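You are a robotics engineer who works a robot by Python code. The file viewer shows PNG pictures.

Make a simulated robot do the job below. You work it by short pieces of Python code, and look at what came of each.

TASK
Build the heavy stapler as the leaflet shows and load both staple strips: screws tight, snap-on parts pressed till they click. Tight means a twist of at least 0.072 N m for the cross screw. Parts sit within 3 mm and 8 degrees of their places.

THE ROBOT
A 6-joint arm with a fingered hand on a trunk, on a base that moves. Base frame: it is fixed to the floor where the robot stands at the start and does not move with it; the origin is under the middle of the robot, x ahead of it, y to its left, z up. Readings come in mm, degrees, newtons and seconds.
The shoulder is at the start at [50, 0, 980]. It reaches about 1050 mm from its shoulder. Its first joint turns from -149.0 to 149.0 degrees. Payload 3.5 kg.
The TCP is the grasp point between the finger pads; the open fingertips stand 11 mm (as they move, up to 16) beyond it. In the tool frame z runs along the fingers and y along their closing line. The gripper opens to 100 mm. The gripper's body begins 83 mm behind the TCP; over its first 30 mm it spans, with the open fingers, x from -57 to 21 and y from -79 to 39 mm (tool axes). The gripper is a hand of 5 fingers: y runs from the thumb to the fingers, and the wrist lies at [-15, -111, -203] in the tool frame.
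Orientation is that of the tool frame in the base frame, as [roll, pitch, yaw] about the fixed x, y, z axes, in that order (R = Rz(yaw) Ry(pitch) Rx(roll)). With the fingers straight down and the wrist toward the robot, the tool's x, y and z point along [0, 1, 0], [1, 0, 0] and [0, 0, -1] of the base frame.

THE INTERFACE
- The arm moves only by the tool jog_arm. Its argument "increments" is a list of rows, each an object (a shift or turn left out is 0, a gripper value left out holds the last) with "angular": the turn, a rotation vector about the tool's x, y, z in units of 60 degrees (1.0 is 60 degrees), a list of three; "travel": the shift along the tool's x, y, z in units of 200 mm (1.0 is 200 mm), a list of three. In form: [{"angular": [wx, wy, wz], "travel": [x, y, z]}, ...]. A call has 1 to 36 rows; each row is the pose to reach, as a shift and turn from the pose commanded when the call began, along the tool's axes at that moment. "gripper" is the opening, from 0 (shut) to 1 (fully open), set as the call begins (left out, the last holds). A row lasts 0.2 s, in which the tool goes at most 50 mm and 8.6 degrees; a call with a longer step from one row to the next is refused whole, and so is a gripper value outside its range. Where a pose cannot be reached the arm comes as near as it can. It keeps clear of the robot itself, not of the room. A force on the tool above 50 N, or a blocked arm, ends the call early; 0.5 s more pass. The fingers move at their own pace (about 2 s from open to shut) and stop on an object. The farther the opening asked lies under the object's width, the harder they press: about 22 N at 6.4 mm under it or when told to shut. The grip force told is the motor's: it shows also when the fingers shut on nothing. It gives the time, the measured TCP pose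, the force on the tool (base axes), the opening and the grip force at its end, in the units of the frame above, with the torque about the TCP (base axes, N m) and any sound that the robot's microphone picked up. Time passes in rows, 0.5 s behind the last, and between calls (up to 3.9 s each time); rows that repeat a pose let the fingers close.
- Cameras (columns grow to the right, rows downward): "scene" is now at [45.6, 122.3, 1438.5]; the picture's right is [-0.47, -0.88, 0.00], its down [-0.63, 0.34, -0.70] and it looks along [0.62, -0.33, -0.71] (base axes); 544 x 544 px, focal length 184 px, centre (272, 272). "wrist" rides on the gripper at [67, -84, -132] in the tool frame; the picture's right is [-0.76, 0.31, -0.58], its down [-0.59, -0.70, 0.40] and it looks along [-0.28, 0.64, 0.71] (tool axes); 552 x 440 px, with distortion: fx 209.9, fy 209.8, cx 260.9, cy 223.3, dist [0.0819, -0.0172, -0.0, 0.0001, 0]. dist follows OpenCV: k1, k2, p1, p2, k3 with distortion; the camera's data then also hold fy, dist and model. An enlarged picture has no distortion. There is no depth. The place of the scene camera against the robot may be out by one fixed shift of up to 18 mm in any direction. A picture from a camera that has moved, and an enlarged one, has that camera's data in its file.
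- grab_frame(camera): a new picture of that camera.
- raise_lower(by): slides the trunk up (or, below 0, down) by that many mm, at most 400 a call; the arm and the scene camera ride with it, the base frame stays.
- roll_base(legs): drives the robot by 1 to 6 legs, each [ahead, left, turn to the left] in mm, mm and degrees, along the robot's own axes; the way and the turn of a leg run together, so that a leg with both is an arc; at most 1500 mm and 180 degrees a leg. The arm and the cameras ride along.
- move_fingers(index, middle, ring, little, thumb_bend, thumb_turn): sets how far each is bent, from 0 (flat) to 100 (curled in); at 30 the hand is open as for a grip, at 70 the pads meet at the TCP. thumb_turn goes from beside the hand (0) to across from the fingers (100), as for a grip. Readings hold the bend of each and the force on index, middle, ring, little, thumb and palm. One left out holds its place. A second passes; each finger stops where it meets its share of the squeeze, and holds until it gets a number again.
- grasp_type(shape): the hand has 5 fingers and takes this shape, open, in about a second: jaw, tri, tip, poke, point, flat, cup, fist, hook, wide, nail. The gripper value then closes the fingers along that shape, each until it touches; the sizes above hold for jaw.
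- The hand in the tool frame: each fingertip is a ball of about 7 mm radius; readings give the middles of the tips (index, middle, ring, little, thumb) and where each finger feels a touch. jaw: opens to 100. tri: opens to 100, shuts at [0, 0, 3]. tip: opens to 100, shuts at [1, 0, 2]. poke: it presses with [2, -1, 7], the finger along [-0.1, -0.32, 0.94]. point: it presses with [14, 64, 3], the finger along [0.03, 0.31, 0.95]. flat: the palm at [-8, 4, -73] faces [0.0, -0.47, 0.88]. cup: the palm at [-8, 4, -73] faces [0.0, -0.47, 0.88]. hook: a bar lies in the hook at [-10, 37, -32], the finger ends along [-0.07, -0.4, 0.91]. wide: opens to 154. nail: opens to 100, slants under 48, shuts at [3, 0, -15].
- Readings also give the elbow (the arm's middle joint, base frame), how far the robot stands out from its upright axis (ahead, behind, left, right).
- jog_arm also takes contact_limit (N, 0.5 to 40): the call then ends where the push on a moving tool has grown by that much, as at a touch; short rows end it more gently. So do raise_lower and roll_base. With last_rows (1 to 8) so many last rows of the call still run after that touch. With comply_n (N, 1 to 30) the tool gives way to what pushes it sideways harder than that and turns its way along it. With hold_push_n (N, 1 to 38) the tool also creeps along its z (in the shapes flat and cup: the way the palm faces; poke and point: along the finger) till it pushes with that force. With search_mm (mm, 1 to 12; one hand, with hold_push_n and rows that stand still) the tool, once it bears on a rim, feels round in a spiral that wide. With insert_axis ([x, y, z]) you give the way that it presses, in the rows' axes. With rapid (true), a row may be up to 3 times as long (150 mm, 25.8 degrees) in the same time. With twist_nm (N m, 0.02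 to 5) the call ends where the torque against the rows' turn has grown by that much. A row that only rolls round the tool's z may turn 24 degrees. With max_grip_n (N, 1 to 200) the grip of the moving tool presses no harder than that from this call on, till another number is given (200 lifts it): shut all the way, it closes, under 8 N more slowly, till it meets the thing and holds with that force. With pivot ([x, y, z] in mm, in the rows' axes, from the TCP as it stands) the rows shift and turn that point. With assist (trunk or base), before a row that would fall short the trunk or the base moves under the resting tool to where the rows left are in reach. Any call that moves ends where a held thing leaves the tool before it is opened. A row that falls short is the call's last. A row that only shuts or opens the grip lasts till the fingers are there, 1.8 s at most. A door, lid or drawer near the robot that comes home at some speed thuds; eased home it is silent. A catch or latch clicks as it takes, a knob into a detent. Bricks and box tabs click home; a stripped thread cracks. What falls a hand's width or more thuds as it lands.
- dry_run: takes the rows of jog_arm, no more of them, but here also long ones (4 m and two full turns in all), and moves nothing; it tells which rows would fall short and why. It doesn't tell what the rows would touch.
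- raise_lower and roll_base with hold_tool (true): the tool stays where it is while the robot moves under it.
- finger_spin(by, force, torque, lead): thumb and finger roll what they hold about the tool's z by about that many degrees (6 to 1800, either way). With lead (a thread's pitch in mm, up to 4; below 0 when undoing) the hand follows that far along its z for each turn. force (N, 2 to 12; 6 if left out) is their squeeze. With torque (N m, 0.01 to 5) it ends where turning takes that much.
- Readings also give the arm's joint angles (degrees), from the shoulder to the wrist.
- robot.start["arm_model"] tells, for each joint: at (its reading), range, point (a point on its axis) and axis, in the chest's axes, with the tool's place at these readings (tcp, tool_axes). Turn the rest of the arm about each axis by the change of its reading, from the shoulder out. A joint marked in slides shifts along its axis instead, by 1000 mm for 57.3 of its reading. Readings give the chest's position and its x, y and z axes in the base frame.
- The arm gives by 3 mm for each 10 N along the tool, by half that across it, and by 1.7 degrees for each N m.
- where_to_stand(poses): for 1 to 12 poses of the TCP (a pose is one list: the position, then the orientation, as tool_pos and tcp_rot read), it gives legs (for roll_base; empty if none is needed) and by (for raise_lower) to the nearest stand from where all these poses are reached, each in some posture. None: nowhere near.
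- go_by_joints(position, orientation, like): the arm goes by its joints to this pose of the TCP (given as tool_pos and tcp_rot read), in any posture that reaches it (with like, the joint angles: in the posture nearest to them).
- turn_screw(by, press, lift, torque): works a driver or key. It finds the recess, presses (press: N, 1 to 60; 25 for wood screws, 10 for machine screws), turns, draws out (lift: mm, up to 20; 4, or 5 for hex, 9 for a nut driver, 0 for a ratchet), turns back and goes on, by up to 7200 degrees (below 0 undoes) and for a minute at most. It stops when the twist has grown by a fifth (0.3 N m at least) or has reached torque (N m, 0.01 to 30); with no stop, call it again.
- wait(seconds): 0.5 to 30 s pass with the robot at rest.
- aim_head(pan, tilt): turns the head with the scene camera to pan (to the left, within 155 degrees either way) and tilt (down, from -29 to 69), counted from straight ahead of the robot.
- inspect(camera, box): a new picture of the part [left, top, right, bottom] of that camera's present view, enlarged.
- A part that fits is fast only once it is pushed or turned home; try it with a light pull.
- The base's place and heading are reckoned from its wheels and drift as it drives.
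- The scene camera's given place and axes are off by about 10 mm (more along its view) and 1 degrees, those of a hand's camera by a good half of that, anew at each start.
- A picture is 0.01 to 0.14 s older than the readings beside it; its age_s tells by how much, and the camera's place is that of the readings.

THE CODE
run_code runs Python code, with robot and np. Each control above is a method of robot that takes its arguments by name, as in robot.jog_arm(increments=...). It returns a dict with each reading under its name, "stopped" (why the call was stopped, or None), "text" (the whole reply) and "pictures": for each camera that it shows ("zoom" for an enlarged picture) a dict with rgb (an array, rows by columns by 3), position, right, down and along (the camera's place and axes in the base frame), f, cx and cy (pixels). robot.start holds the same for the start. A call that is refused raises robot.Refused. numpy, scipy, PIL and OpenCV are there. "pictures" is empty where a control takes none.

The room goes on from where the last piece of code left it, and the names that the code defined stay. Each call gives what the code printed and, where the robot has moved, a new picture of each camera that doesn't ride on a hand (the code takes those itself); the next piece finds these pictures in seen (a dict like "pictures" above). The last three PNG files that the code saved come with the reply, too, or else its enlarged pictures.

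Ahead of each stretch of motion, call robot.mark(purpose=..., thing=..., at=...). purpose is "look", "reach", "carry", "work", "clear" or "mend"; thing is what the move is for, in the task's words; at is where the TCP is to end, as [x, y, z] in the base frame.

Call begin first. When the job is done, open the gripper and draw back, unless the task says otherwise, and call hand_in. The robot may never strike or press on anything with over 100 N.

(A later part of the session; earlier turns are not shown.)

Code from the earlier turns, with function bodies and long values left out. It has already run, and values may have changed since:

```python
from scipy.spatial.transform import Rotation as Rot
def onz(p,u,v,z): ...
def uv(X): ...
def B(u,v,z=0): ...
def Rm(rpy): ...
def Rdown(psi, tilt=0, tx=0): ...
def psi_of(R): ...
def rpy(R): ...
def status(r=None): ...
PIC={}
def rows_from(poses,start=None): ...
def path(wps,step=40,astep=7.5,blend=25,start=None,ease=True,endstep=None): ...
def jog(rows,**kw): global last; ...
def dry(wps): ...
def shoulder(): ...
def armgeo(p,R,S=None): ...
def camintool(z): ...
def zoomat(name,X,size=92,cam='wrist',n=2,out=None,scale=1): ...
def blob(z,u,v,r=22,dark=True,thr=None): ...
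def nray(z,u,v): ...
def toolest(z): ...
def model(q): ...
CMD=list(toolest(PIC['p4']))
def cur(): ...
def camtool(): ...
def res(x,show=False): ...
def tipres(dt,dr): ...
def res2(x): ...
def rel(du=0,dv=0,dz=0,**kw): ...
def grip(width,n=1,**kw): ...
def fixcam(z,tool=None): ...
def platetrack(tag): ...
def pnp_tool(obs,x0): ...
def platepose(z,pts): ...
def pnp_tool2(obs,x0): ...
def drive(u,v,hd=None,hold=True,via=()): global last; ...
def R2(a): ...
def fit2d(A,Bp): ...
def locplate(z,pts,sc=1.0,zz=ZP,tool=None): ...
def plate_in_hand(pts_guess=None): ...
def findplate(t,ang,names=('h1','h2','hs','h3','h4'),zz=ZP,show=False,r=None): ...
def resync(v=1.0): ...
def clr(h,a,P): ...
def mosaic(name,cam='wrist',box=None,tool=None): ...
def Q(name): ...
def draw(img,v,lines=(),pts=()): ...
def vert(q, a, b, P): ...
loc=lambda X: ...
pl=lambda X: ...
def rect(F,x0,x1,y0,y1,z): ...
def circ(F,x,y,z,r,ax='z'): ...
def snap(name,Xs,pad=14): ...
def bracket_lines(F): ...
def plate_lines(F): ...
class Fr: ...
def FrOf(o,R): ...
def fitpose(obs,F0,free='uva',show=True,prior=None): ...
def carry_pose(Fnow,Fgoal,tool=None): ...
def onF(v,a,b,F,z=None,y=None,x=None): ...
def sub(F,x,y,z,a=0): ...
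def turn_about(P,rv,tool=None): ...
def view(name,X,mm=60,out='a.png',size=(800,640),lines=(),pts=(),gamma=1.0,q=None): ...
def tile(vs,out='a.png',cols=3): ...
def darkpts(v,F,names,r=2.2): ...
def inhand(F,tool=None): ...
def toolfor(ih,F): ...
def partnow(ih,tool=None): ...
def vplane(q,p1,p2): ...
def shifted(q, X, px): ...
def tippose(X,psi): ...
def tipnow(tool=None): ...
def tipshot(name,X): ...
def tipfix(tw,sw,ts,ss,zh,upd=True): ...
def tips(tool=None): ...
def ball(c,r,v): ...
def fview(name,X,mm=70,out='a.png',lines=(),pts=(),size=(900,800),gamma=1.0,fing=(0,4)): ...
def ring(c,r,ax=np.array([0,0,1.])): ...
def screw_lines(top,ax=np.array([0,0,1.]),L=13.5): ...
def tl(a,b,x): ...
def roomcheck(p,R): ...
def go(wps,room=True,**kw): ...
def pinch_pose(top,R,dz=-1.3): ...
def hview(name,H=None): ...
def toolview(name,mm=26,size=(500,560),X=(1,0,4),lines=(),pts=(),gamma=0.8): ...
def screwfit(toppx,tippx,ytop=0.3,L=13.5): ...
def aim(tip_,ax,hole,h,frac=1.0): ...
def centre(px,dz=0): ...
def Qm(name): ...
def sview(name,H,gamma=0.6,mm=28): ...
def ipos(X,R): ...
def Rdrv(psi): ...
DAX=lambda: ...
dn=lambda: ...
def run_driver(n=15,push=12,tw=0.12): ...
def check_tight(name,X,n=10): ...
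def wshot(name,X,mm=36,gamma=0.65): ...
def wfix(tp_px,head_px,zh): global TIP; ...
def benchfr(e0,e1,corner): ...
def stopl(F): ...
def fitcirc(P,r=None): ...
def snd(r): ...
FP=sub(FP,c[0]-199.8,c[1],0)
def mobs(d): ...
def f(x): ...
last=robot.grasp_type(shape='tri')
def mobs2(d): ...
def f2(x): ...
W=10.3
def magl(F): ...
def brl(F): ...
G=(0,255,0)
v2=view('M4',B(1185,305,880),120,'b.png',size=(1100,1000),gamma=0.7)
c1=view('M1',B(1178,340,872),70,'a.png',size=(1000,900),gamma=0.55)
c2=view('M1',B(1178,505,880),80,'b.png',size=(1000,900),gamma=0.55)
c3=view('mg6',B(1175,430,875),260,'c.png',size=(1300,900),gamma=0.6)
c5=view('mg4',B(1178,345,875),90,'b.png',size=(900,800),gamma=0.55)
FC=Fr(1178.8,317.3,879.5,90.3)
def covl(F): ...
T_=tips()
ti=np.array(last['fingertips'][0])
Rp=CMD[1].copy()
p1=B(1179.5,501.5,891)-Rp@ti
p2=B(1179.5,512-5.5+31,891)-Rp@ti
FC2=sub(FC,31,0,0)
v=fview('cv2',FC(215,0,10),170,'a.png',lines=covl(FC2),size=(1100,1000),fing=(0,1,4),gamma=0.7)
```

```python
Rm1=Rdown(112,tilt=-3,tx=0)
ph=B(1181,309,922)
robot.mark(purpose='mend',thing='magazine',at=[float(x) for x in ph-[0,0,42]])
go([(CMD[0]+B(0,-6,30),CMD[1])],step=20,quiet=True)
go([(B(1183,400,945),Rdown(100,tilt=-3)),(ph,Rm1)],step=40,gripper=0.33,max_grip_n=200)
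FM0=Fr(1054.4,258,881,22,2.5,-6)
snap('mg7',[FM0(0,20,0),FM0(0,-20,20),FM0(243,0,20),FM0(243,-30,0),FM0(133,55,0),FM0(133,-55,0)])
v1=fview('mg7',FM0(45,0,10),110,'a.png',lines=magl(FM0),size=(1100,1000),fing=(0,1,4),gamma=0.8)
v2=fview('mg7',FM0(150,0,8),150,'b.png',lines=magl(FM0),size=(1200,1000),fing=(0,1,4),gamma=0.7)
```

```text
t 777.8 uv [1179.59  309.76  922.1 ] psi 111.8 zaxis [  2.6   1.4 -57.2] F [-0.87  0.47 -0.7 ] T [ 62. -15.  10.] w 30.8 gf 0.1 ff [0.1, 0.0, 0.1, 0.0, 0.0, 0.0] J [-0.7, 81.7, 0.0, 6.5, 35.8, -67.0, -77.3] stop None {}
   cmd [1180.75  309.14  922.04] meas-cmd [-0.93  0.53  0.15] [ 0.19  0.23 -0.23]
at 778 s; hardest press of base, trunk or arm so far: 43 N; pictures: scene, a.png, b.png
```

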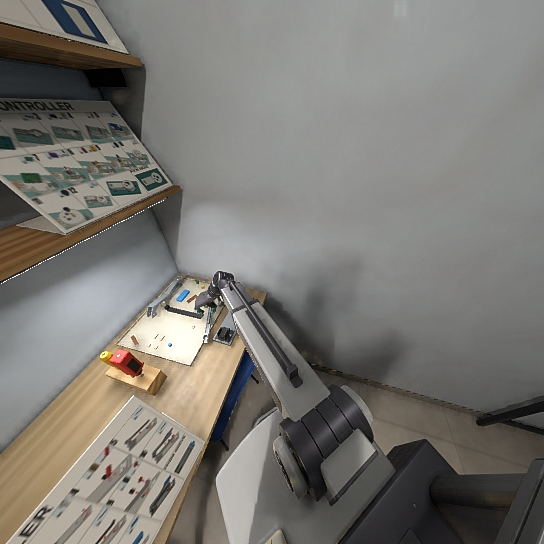

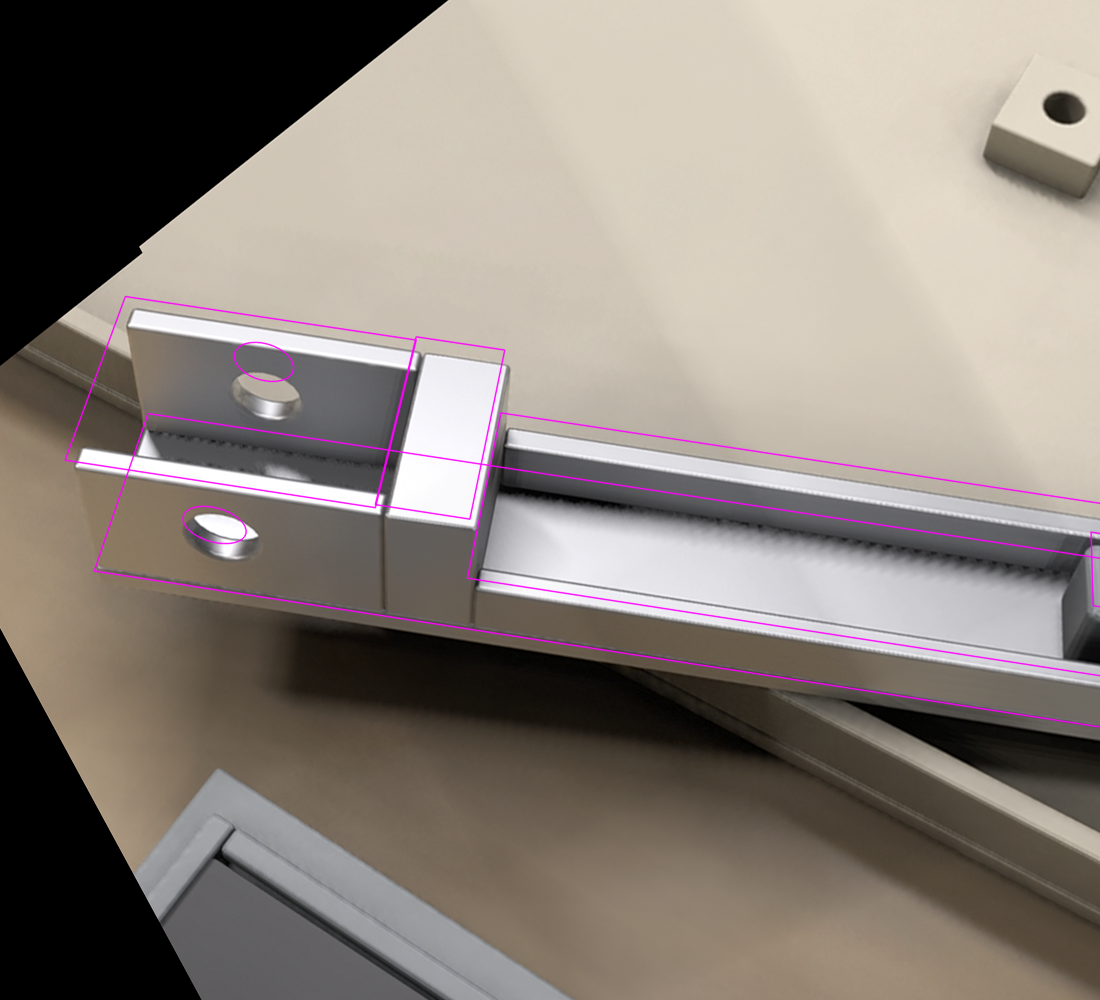

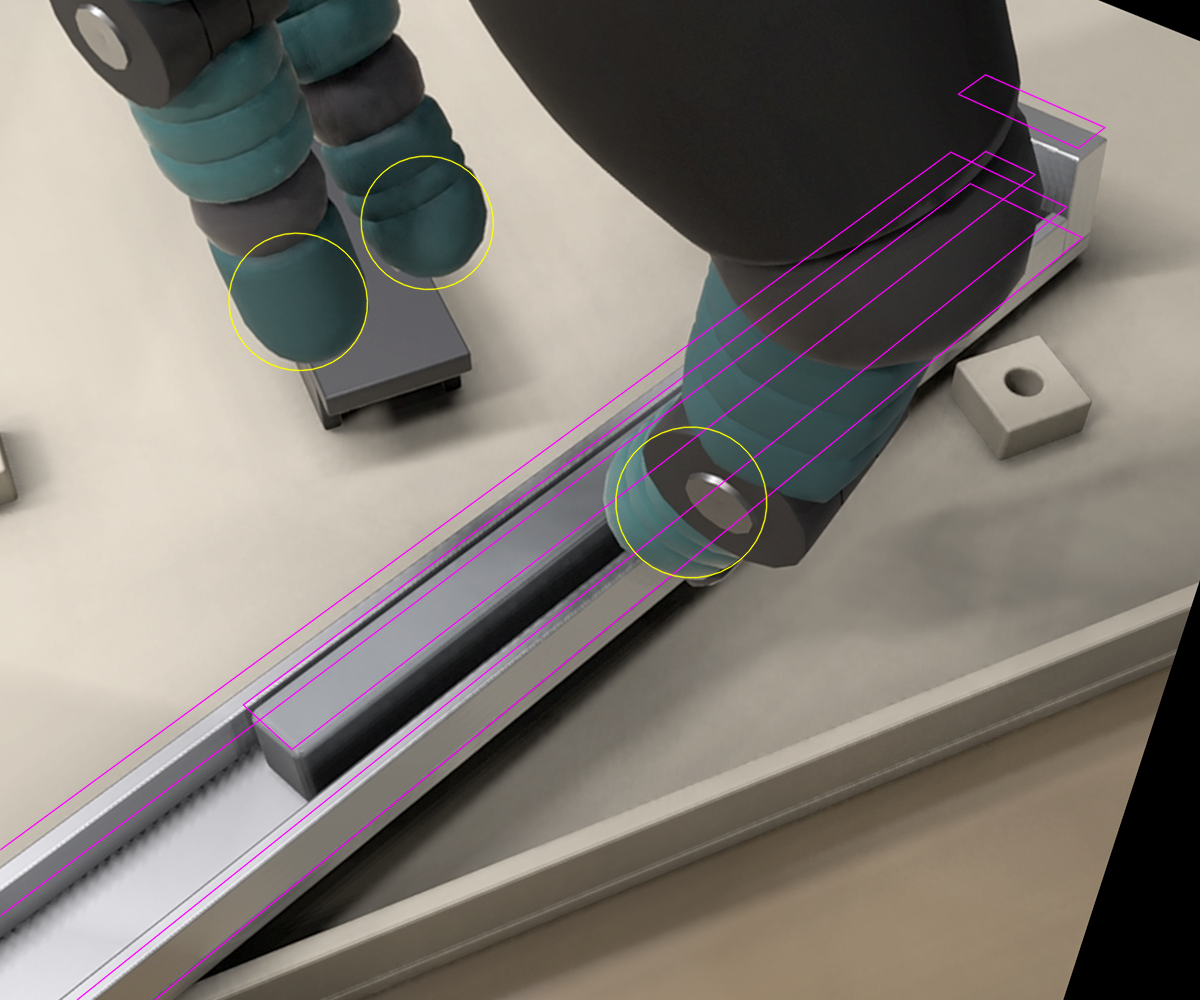

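```python
obs=[(v1,(0,W,19.2),(132,309)),(v1,(0,-W,19.2),(75,465)),(v1,(0,-W,0),(101,582)),(v1,(29.5,-W,19.2),(384,513)),(v1,(29.5,W,19.2),(421,352)),(v1,(38.4,W,19.7),(510,366)),(v1,(38.4,-W,19.7),(475,527)),(v1,(38.4,-W,9.5),(476,588)),(v1,(38.4,W,9.5),(507,429)),(v1,(13.6,-W,12),(223,536)),
 (v2,(98.6,4.35,12.4),(252,714)),(v2,(98.6,-4.35,12.4),(301,758)),(v2,(236,-W,19.7),(1078,160)),(v2,(242.7,-W,19.7),(1107,139)),(v2,(236,-W,9.5),(1066,220)),(v2,(242.7,-W,0),(1084,254))]
FM=fitpose(obs,FM0,'uvzapr')
for x in (0,80,130,140,150,242.7): print(x,uv(FM(x,-W,0)),uv(FM(x,W,0)))
print('rim inner top',uv(onz(v2,700,771,876.5)),'outer top',uv(onz(v2,700,789,876.5)),'foot',uv(onz(v2,700,845,861.5)),'cover',uv(onz(v2,328,398,879.5)),uv(onz(v2,470,352,879.5)))
vb5=view('mg5',FP(45,0,40),110,None,size=(1200,1100))
obs=[(vb5,(11.9,18.6,46.3),(590,117)),(vb5,(11.9,15.7,46.3),(564,134)),(vb5,(45.6,18.6,46.3),(812,401)),(vb5,(45.6,15.7,46.3),(786,421)),(vb5,(45.6,-15.7,46.3),(499,631)),(vb5,(45.6,-18.6,46.3),(473,650)),(vb5,(40.8,27.9,7.5),(823,409)),(vb5,(40.8,-27.9,7.5),(405,708)),(vb5,(0,43.3,0),(712,78))]
FPn=fitpose(obs,FP,'uvza',prior={'z':0.7,'a':0.2})
for px,z in [((822,559),24.7),((796,578),24.7),((843,640),24.7),((868,618),24.7),((609,716),24.7),((652,775),24.7),((626,796),24.7),((523,235),28),((537,253),28),((360,348),28),((373,367),28),((1053,573),2),((483,993),2)]: print(px,onF(vb5,*px,FPn,z=z))
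vb6=view('mg5',FP(140,0,40),170,None,size=(1100,1000)); print('edges',[onF(vb6,*px,FPn,z=0) for px in [(492,68),(330,508),(143,995),(754,737),(698,995)]])
```

```text
Fr(1055.12,257.55,879.53,21.94,p=2.83,r=-8.05) res [0.28 0.21 0.14 0.26 0.24 0.27 0.18 0.3  0.19 0.22 0.06 0.13 0.19 0.5
 0.33 0.47]
0 [1058.99  248.12  880.97] [1051.24  266.98  878.09]
80 [1133.11  277.97  877.02] [1125.36  296.84  874.14]
130 [1179.43  296.63  874.55] [1171.68  315.49  871.67]
140 [1188.7   300.36  874.06] [1180.94  319.22  871.17]
150 [1197.96  304.09  873.56] [1190.21  322.96  870.68]
242.7 [1283.84  338.68  868.98] [1276.09  357.55  866.1 ]
rim inner top [1190.15  278.54  876.5 ] outer top [1189.16  276.46  876.5 ] foot [1189.91  276.4   861.5 ] cover [1167.73  347.11  879.5 ] [1188.02  347.32  879.5 ]
Fr(1075.63,195.81,877.71,-2.71,p=0.00,r=0.00) res [0.27 0.33 0.57 0.46 0.39 0.32 0.64 0.33 1.14]
(822, 559) [55.64 14.82 24.7 ]
(796, 578) [55.63 11.58 24.7 ]
(843, 640) [63.32 11.59 24.7 ]
(868, 618) [63.03 14.92 24.7 ]
(609, 716) [ 55.73 -11.51  24.7 ]
(652, 775) [ 62.86 -11.52  24.7 ]
(626, 796) [ 63.01 -14.78  24.7 ]
(523, 235) [11.83  9.89 28.  ]
(537, 253) [14.18  9.92 28.  ]
(360, 348) [ 11.76 -10.07  28.  ]
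(373, 367) [ 14.12 -10.14  28.  ]
(1053, 573) [70.61 38.84  2.  ]
(483, 993) [ 70.33 -38.81   2.  ]
edges [array([251.47,  42.31,   0.  ]), array([142.4 ,  42.22,   0.  ]), array([53.47, 43.35,  0.  ]), array([120.96, -43.84,   0.  ]), array([ 77.28, -43.62,   0.  ])]
at 778 s; hardest press of base, trunk or arm so far: 43 N; pictures: none, as the robot has not moved
```

```python
FP=Fr(1075.6,195.8,877.7,-2.8)
Rm1=Rdown(111.9,tilt=1.0,tx=0); 
# roll so that the fingers' side is lower by 6 degrees
Rm1=Rm1@Rot.from_euler('x',6,degrees=True).as_matrix(); print(uv(Rm1[:,1]))
assert Rm1[2,1]<0
pm=FM(139,0,4.6)-Rm1@np.array([0,0.3,3.4]); print(uv(pm),[uv(t_) for t_ in tips((pm,Rm1))])
go([(pm+[0,0,14],Rm1),(pm+[0,0,3],Rm1)],step=14,blend=5,quiet=True)
go([(pm,Rm1)],step=2,contact_limit=2.0); print(last['fingertips'],last['touch'])
snap('mg8',[FM(0,15,0),FM(0,-15,20),FM(160,0,20),FM(139,35,30),FM(139,-45,10)])
v2=fview('mg8',FM(130,0,6),85,'b.png',lines=magl(FM),size=(1100,1000),fing=(0,1,4),gamma=0.7)
```

```text
[-0.37  0.92 -0.1 ]
[1183.89  310.18  880.63] [array([1166.47,  328.56,  874.39]), array([1183.35,  334.02,  873.81]), array([1211.14,  307.89,  922.12]), array([1220.03,  315.11,  930.22]), array([1193.61,  286.78,  879.76])]
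t 780.0 uv [1181.85  310.12  880.9 ] psi 112.0 zaxis [  1.3  -5.8 -57. ] F [-0.02 -0.14 -0.7 ] T [22.  4.  0.] w 30.8 gf 0.0 ff [0.0, 0.0, 0.0, 0.0, 0.0, 0.0] J [-1.9, 79.3, 0.0, 8.2, 30.6, -69.0, -73.6] stop None {}
   cmd [1183.72  310.01  880.67] meas-cmd [-0.86 -0.79  0.19] [0.09 0.05 0.  ]
Traceback (most recent call last):
  File "code270", line 8, in <module>
    go([(pm,Rm1)],step=2,contact_limit=2.0); print(last['fingertips'],last['touch'])
                                                                      ~~~~^^^^^^^^^
KeyError: 'touch'
at 780 s; hardest press of base, trunk or arm so far: 43 N; pictures: scene
```

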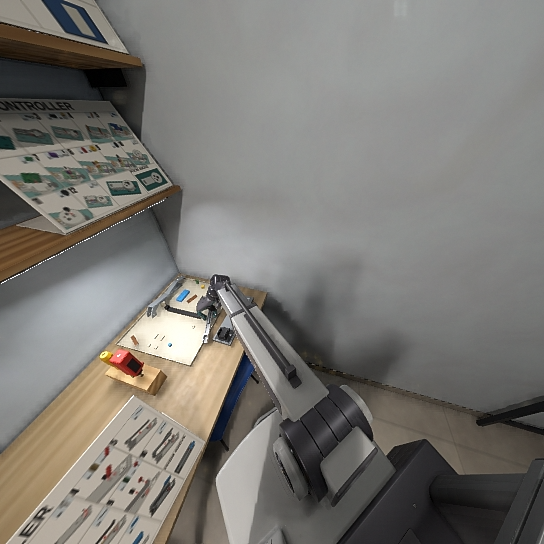

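```python
print(last['fingertips'],[FM.inv(t_).round(1) for t_ in tips()])
snap('mg8',[FM(0,15,0),FM(0,-15,20),FM(160,0,20),FM(139,35,30),FM(139,-45,10)])
v2=fview('mg8',FM(130,0,6),85,'b.png',lines=magl(FM),size=(1100,1000),fing=(0,1,4),gamma=0.7)
```

```text
[[9.2, 24.1, 3.9], [-8.5, 22.9, 4.3], [-23.7, -16.6, -40.4], [-34.5, -14.1, -49.0], [-0.3, -25.1, 3.5]] [array([129.7,  23.8,   4.7]), array([147.4,  22.5,   4.8]), array([161. , -18.7,  48.5]), array([171.5, -16.5,  57.5]), array([139. , -25.5,   3.6])]
at 780 s; hardest press of base, trunk or arm so far: 43 N; pictures: b.png
```

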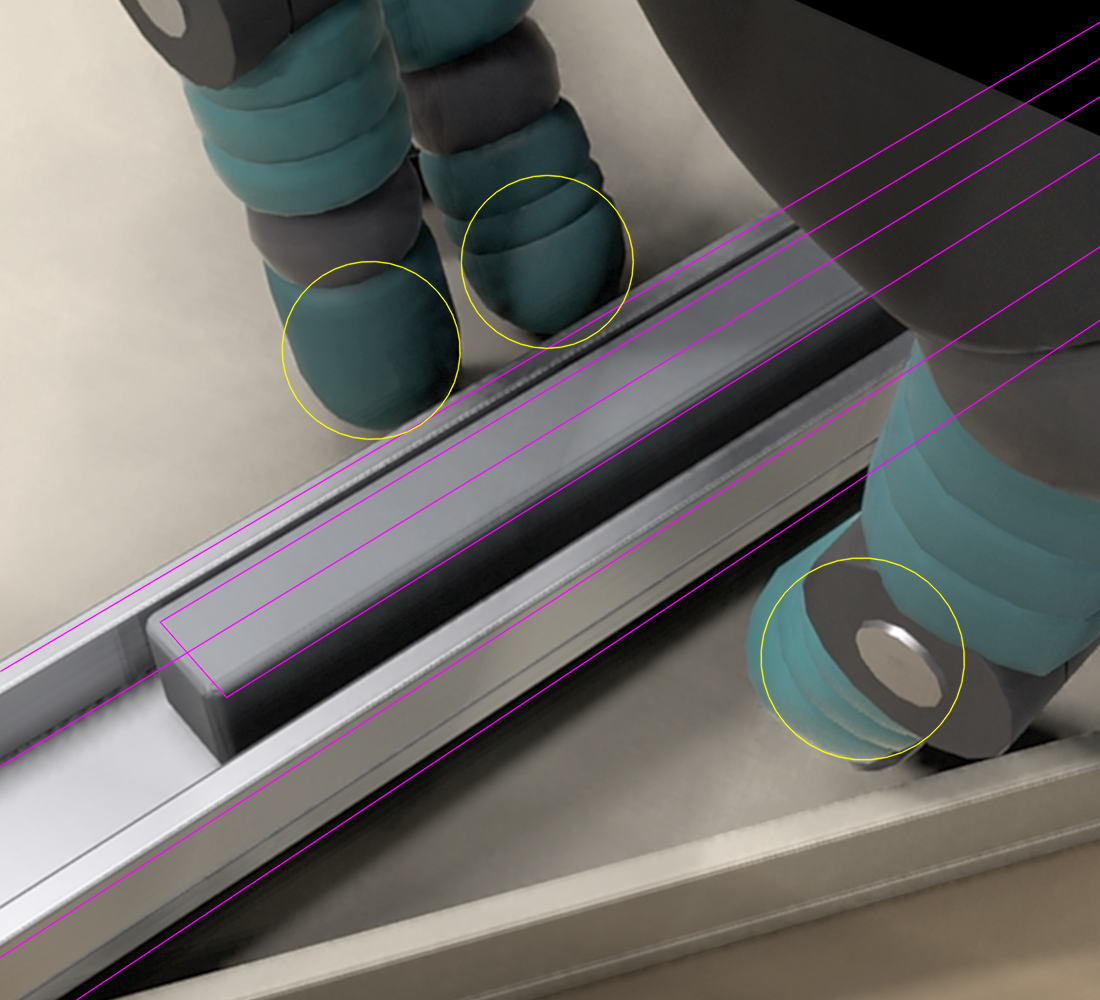

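```python
grip(0,4,max_grip_n=200); status(); print(last['fingertips'],last.get('touch'),[FM.inv(t_).round(1) for t_ in tips()])
snap('mg9',[FM(0,15,0),FM(0,-15,20),FM(243,0,20),FM(139,35,30),FM(139,-45,10)])
v1=fview('mg9',FM(45,0,10),110,'a.png',lines=magl(FM),size=(1100,1000),fing=(0,1,4),gamma=0.8)
v2=fview('mg9',FM(130,0,6),85,'b.png',lines=magl(FM),size=(1100,1000),fing=(0,1,4),gamma=0.7)
```

```text
t 782.0 uv [1181.79  310.2   880.6 ] psi 112.1 zaxis [  1.3  -5.8 -57. ] F [-0.52 -0.15 -0.4 ] T [  4. -22.  40.] w 13.8 gf 22.0 ff [11.2, 10.1, 0.1, 0.1, 20.6, 0.0] J [-1.9, 79.2, 0.0, 8.2, 30.6, -69.0, -73.7] stop None {}
[[8.0, 14.3, 4.0], [-9.6, 15.5, 3.8], [-22.7, -20.3, -52.2], [-30.9, -17.2, -61.2], [-0.3, -15.4, 3.6]] [[8.1, 10.6, 3.6], [-10.3, 9.9, 3.4], None, None, [-0.1, -11.4, 2.9]] [array([130.9,  14. ,   4.3]), array([148.4,  15.1,   5.1]), array([159.6, -22.8,  60.1]), array([167.5, -20.1,  69.5]), array([139. , -15.8,   3.9])]
at 782 s; hardest press of base, trunk or arm so far: 43 N; pictures: scene, a.png, b.png
```

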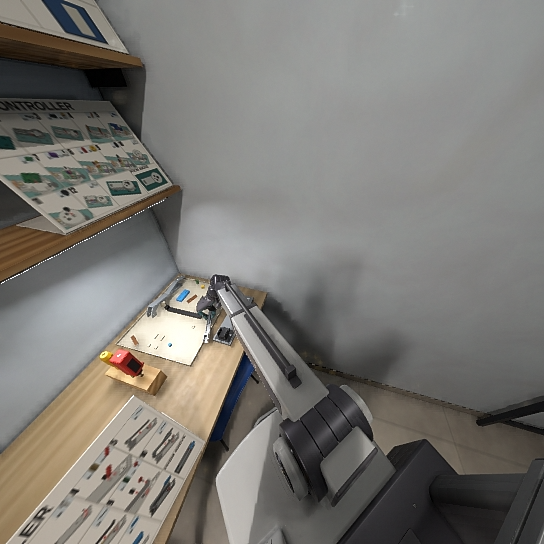

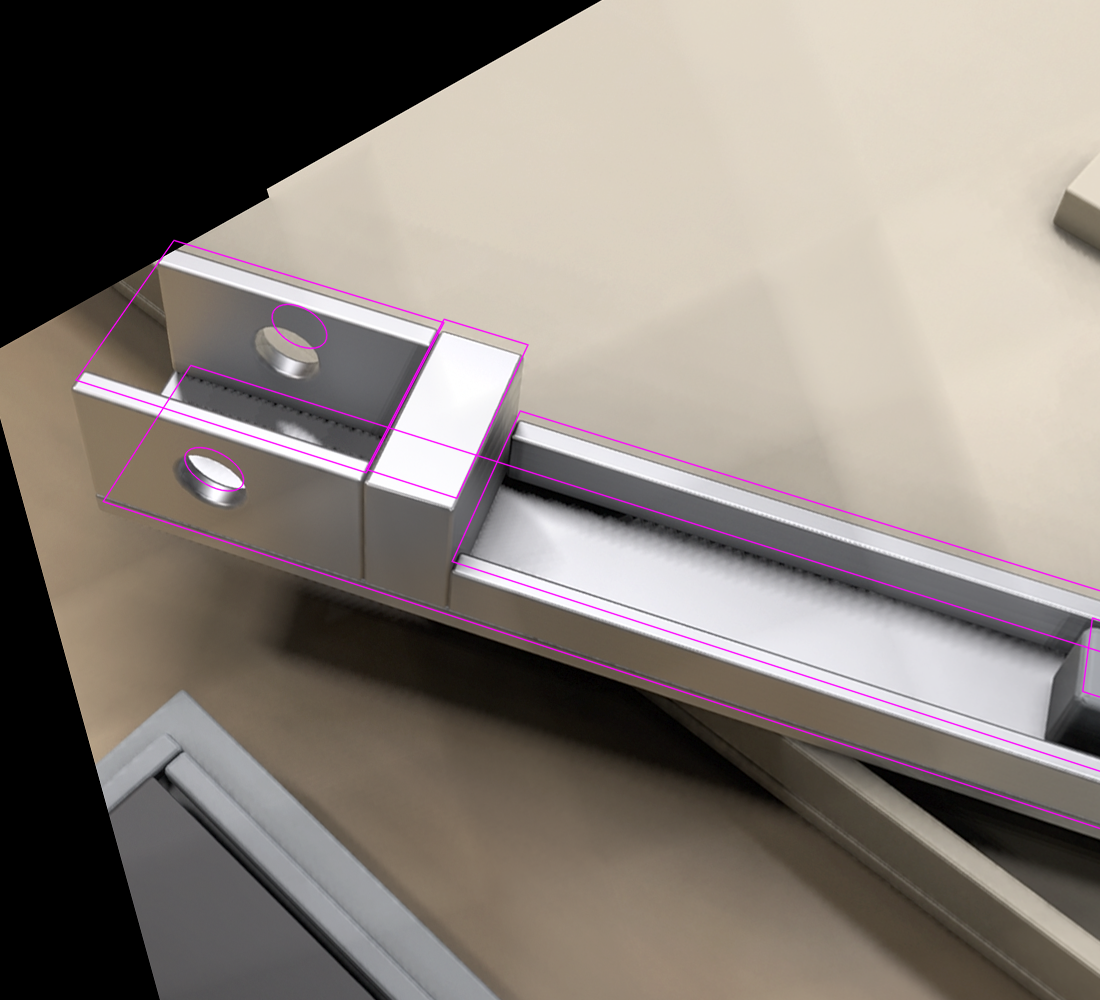

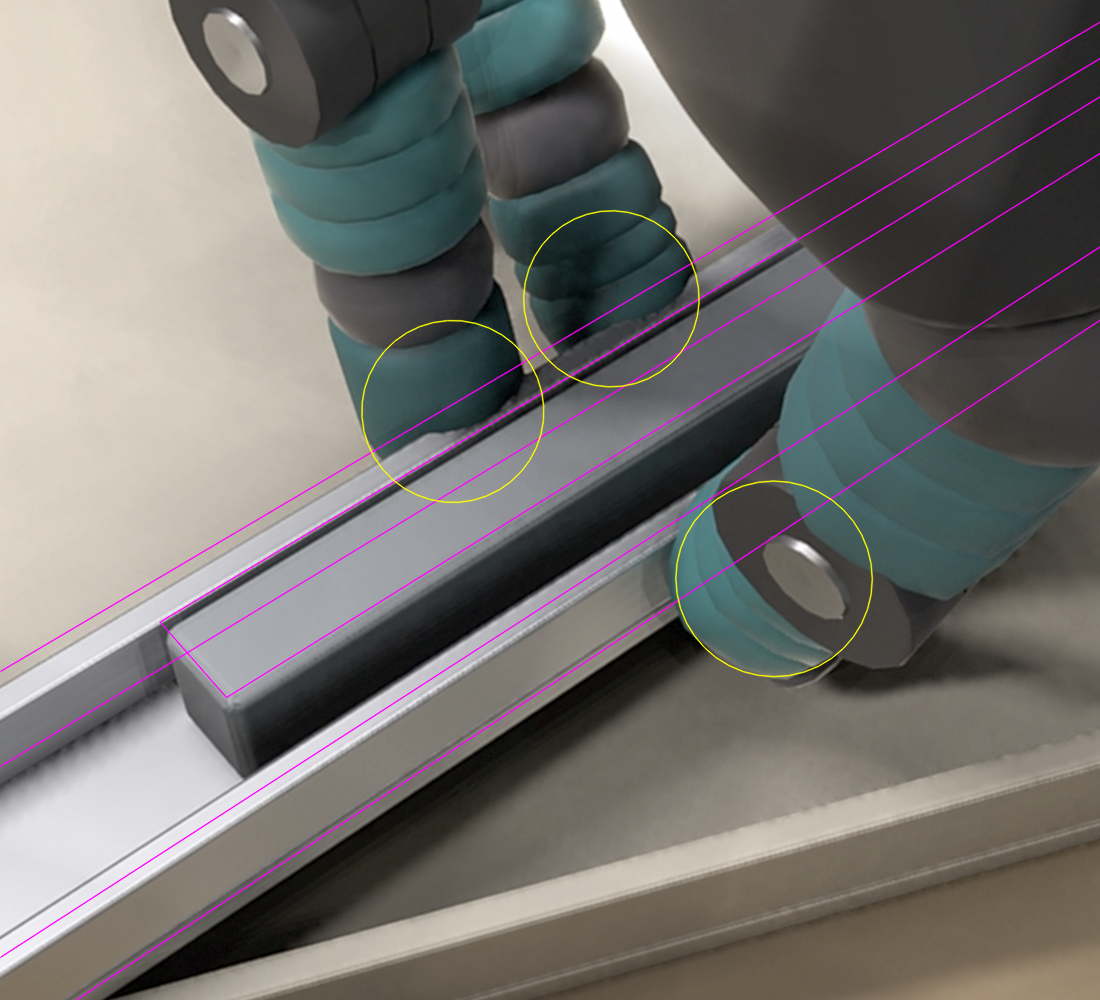

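```python
obs=[(v1,(0,-W,19.2),(73,388)),(v1,(0,-W,0),(100,509)),(v1,(29.5,-W,19.2),(362,480)),(v1,(29.5,W,19.2),(440,331)),(v1,(38.4,W,19.7),(524,356)),(v1,(38.4,-W,19.7),(452,509)),(v1,(38.4,-W,9.5),(452,571)),(v1,(38.4,W,9.5),(518,420)),(v1,(13.6,-W,12),(211,478)),
 (v2,(98.6,4.35,12.4),(167,634)),(v2,(98.6,-4.35,12.4),(234,710))]
FM=fitpose(obs,FM,'uvzapr',prior={'z':0.5,'p':0.3,'r':1.5})
IHm=inhand(FM)
Fg=sub(FP,17.5,0,31); pg,Rg=toolfor(IHm,Fg); print(uv(pg),psi_of(Rg),armgeo(pg,Rg))
robot.mark(purpose='carry',thing='magazine',at=[float(x) for x in pg-[0,0,10]])
Fa=Fr(FM.u,FM.v-1,FM.z+25,FM.a,1.5,-5); Fb=Fr(FM.u+8,FM.v-14,940,17,0,0); Fc=sub(FP,17.5,0,62)
go([toolfor(IHm,Fa),toolfor(IHm,Fb),toolfor(IHm,Fc),(pg,Rg)],step=24,astep=4.5,blend=12,contact_limit=None) if False else go([toolfor(IHm,Fa),toolfor(IHm,Fb),toolfor(IHm,Fc),(pg,Rg)],step=24,astep=4.5,blend=12)
print(last['fingertips'])
Fn=partnow(IHm); snap('mg10',[Fn(0,15,0),Fn(0,-15,20),Fn(160,0,20),Fn(133,35,30),Fn(133,-35,30),FP(0,-45,0),FP(0,45,0),FP(280,-45,0)])
v1=fview('mg10',FP(45,0,35),90,'a.png',lines=magl(Fn)+[(L,G) for L in brl(FP)],size=(1200,1100),fing=(0,1,4),gamma=0.75)
v2=fview('mg10',FP(170,0,20),190,'b.png',lines=magl(Fn)+[(L,G) for L in plate_lines(FP)],size=(1200,1000),fing=(0,1,4),gamma=0.8)
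```

```text
Fr(1055.38,256.76,879.15,21.86,p=2.85,r=-8.20) res [0.07 0.06 0.19 0.11 0.25 0.19 0.32 0.08 0.02 0.06 0.02]
[1231.62  188.59  917.26] 87.04738663989761 {'W': array([1233.98,   69.52, 1116.19]), 'L': 513, 'elev': -11, 'bend': 58}
t 784.7 uv [1231.23  188.55  917.7 ] psi 86.9 zaxis [  2.2   2.2 -57.2] F [-0.83 -0.39 -2.  ] T [ 17. -38. -10.] w 13.6 gf 22.4 ff [10.9, 10.7, 0.0, 0.0, 21.5, 0.0] J [11.0, 79.4, 0.0, 1.9, 35.6, -57.6, -67.5] stop None {}
   cmd [1231.62  188.59  917.26] meas-cmd [ 0.77 -1.14 -0.09] [ 0.11 -0.24 -0.17]
[[8.0, 14.3, 4.0], [-9.6, 15.5, 3.8], [-23.8, -19.0, -54.6], [-32.0, -17.3, -62.2], [-1.6, -16.0, 3.8]]
at 785 s; hardest press of base, trunk or arm so far: 43 N; pictures: scene, a.png, b.png
```

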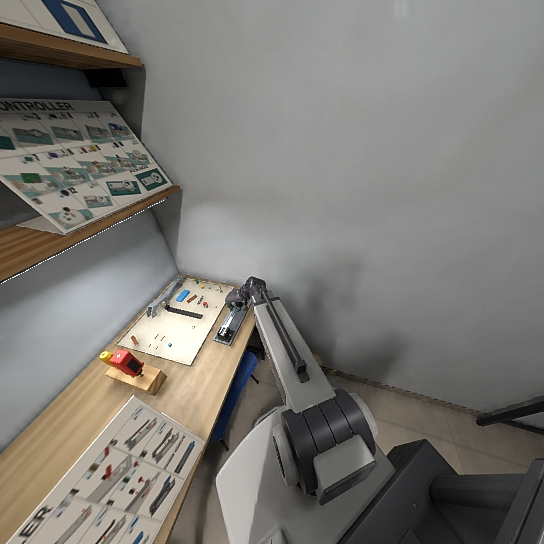

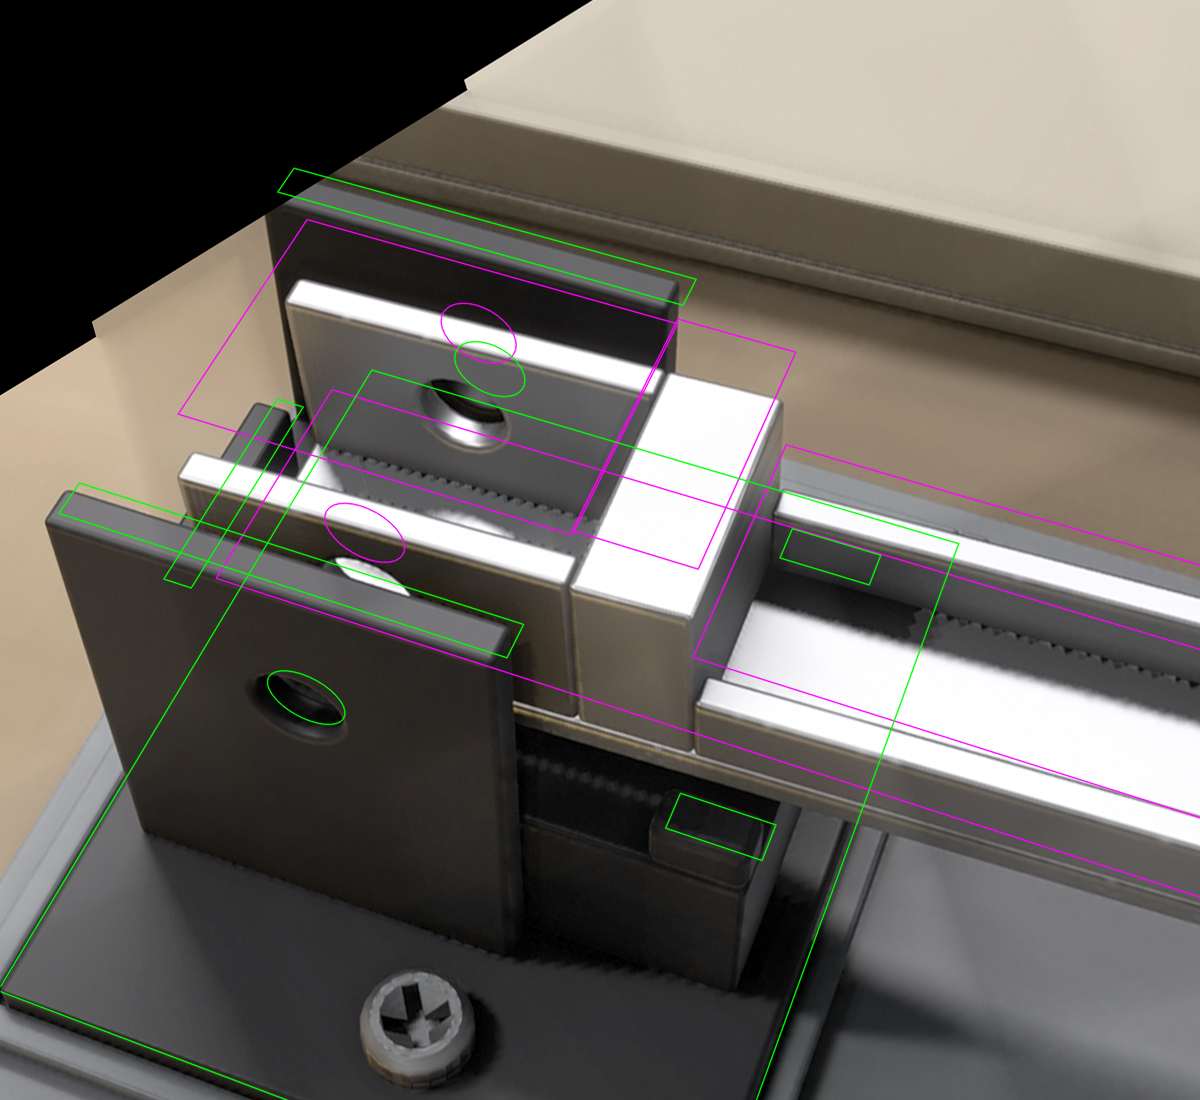

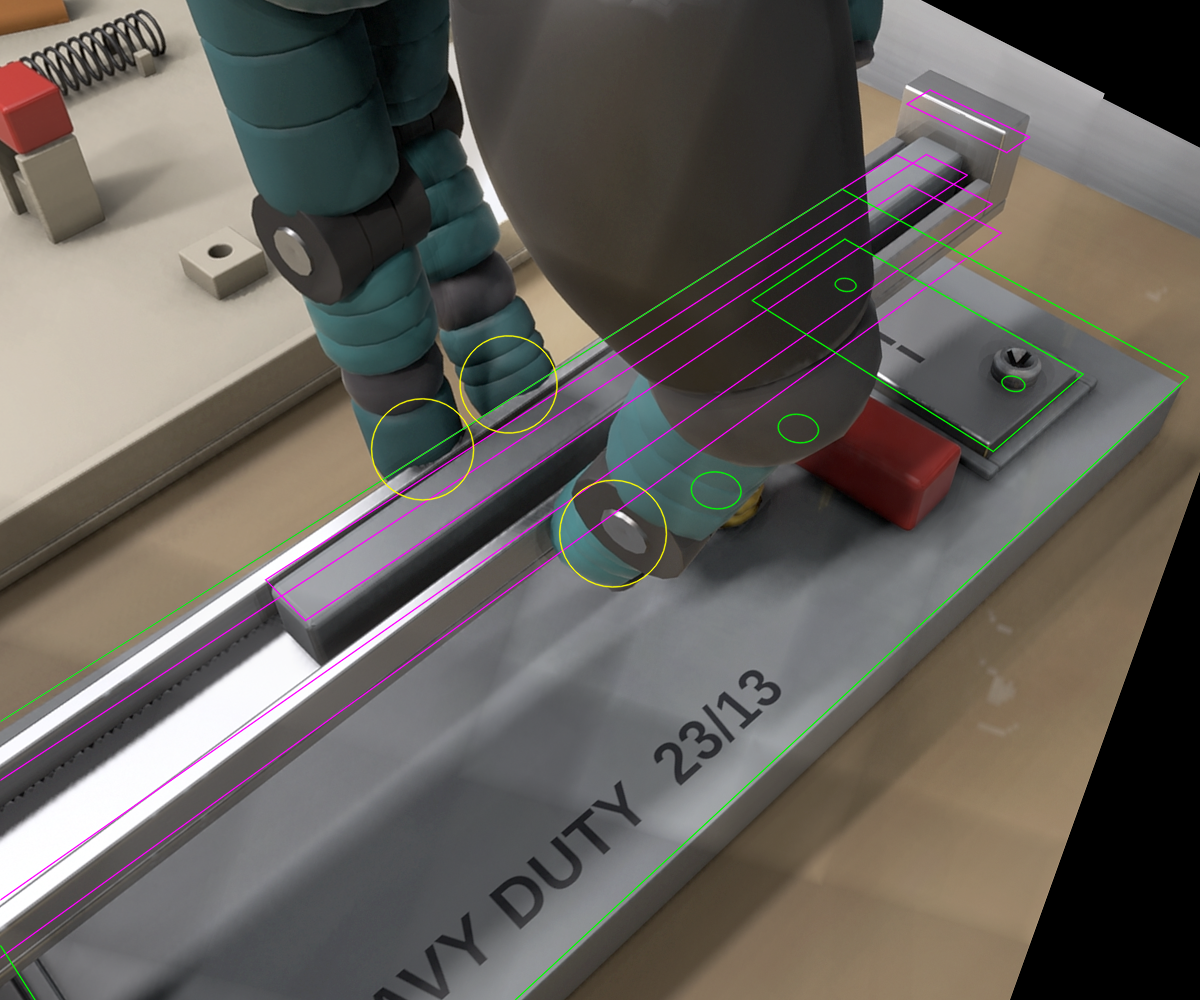

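```python
obs=[(v1,(0,W,19.2),(298,279)),(v1,(0,-W,19.2),(178,480)),(v1,(29.5,-W,19.2),(567,586)),(v1,(29.5,W,19.2),(666,373)),(v1,(38.4,W,19.7),(783,402)),(v1,(38.4,-W,19.7),(690,619)),(v1,(38.4,-W,9.5),(696,707)),(v1,(38.4,W,9.5),(783,491)),(v1,(13.6,W-2.4,12),(466,416)),
 (v2,(98.6,4.35,12.4),(270,588)),(v2,(98.6,-4.35,12.4),(312,628)),(v2,(236,-W,19.7),(1006,135)),(v2,(242.7,-W,19.7),(1030,117)),(v2,(236,W,19.7),(905,86)),(v2,(242.7,W,19.7),(928,69)),(v2,(236,-W,9.5),(993,191))]
Fn2=fitpose(obs,Fn,'uvzapr',prior={'z':3.0})
obs=[(v1,(11.9,-18.6,46.3),(45,522)),(v1,(11.9,-15.7,46.3),(65,490)),(v1,(45.6,-15.7,46.3),(512,627)),(v1,(45.6,-18.6,46.3),(497,661)),(v1,(45.6,18.6,46.3),(679,283)),(v1,(11.9,-18.6,3.9),(143,832)),(v1,(45.6,-18.6,3.9),(506,958)),(v1,(29.3,-18.6,32.6),(297,708)),(v1,(40.8,-27.9,7.5),(416,1015)),
 (v2,(288.4,-43.3,0),(1180,381)),(v2,(261.8,-21,8.4),(1016,359))]
FP2=fitpose(obs,FP,'uvzapr',prior={'z':1.0,'p':0.3,'r':0.5})
for P in [(0,0,0),(13.6,0,12),(44,0,0),(139,0,0),(184,0,0),(242.7,0,0)]: print(P,FP2.inv(Fn2(*P)).round(2))
print(onF(v2,520,995,FP2,z=0),onF(v2,850,628,FP2,z=0))
```

```text
Fr(1093.71,193.21,903.81,-2.10,p=-1.92,r=0.68) res [0.37 0.07 0.24 0.16 0.25 0.11 0.36 0.28 0.55 0.35 0.3  0.08 0.26 0.04
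 0.37 0.87]
Fr(1074.50,195.06,877.08,-2.50,p=0.19,r=-0.34) res [0.21 0.17 0.2  0.22 0.35 0.21 0.44 0.4  0.65 0.27 0.36]
(0, 0, 0) [19.19 -1.16 26.78]
(13.6, 0, 12) [32.34 -1.29 39.27]
(44, 0, 0) [63.16 -0.87 28.4 ]
(139, 0, 0) [158.09  -0.22  31.9 ]
(184, 0, 0) [203.06   0.08  33.55]
(242.7, 0, 0) [261.72   0.48  35.71]
[115.05 -43.12  -0.  ] [194.26 -35.85   0.  ]
at 785 s; hardest press of base, trunk or arm so far: 43 N; pictures: none, as the robot has not moved
```

```python
FP=Fr(FP2.u,FP2.v,877.2,FP2.a)
def subp(F,x,y,z,a=0,p=0,r=0): 
    return FrOf(F(x,y,z),F.R@Rot.from_euler('xyz',[r,p,a],degrees=True).as_matrix())
g1=carry_pose(Fn2,subp(FP,16.0,0,26.0,p=-0.3)); g2=carry_pose(Fn2,subp(FP,15.7,0,18.3,p=-0.3))
print(uv(g1[0]),uv(g2[0]))
go([g1,g2],step=3.5,blend=1.5,contact_limit=3.0); print(last['fingertips'])
snap('mg11',[Fn(0,15,0),Fn(0,-15,20),Fn(160,0,20),Fn(133,35,30),Fn(133,-35,30),FP(0,-45,0),FP(0,45,0),FP(280,-45,0)])
FMg=sub(FP,15.4,0,20.3)
v1=fview('mg11',FP(45,0,30),90,'a.png',lines=magl(FMg)+[(L,G) for L in brl(FP)],size=(1200,1100),fing=(0,1,4),gamma=0.75)
v2=fview('mg11',FP(190,0,20),160,'b.png',lines=magl(FMg)+[(L,G) for L in plate_lines(FP)],size=(1200,1000),fing=(0,1,4),gamma=0.8)
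```

```text
[1228.68  188.86  912.75] [1228.38  188.87  905.05]
t 786.6 uv [1227.42  188.24  908.  ] psi 86.8 zaxis [  0.4   1.7 -57.3] F [ 1.6  -0.27 -2.  ] T [  0.   0. -20.] w 13.6 gf 21.9 ff [11.1, 10.7, 0.1, 0.0, 21.6, 0.0] J [11.0, 78.5, 0.0, 2.2, 35.9, -58.2, -67.1] stop stopped in row 6: the force on the tool changed by as much as was asked; the commanded pose now lies on the row's line, as far along as the tool got {}
   cmd [1228.31  187.71  907.32] meas-cmd [0. 0. 0.] [0. 0. 0.]
[[8.0, 14.3, 4.0], [-9.6, 15.5, 3.8], [-23.8, -19.0, -54.6], [-32.0, -17.3, -62.2], [-1.8, -14.9, 3.1]]
at 787 s; hardest press of base, trunk or arm so far: 43 N; pictures: scene, a.png, b.png
```

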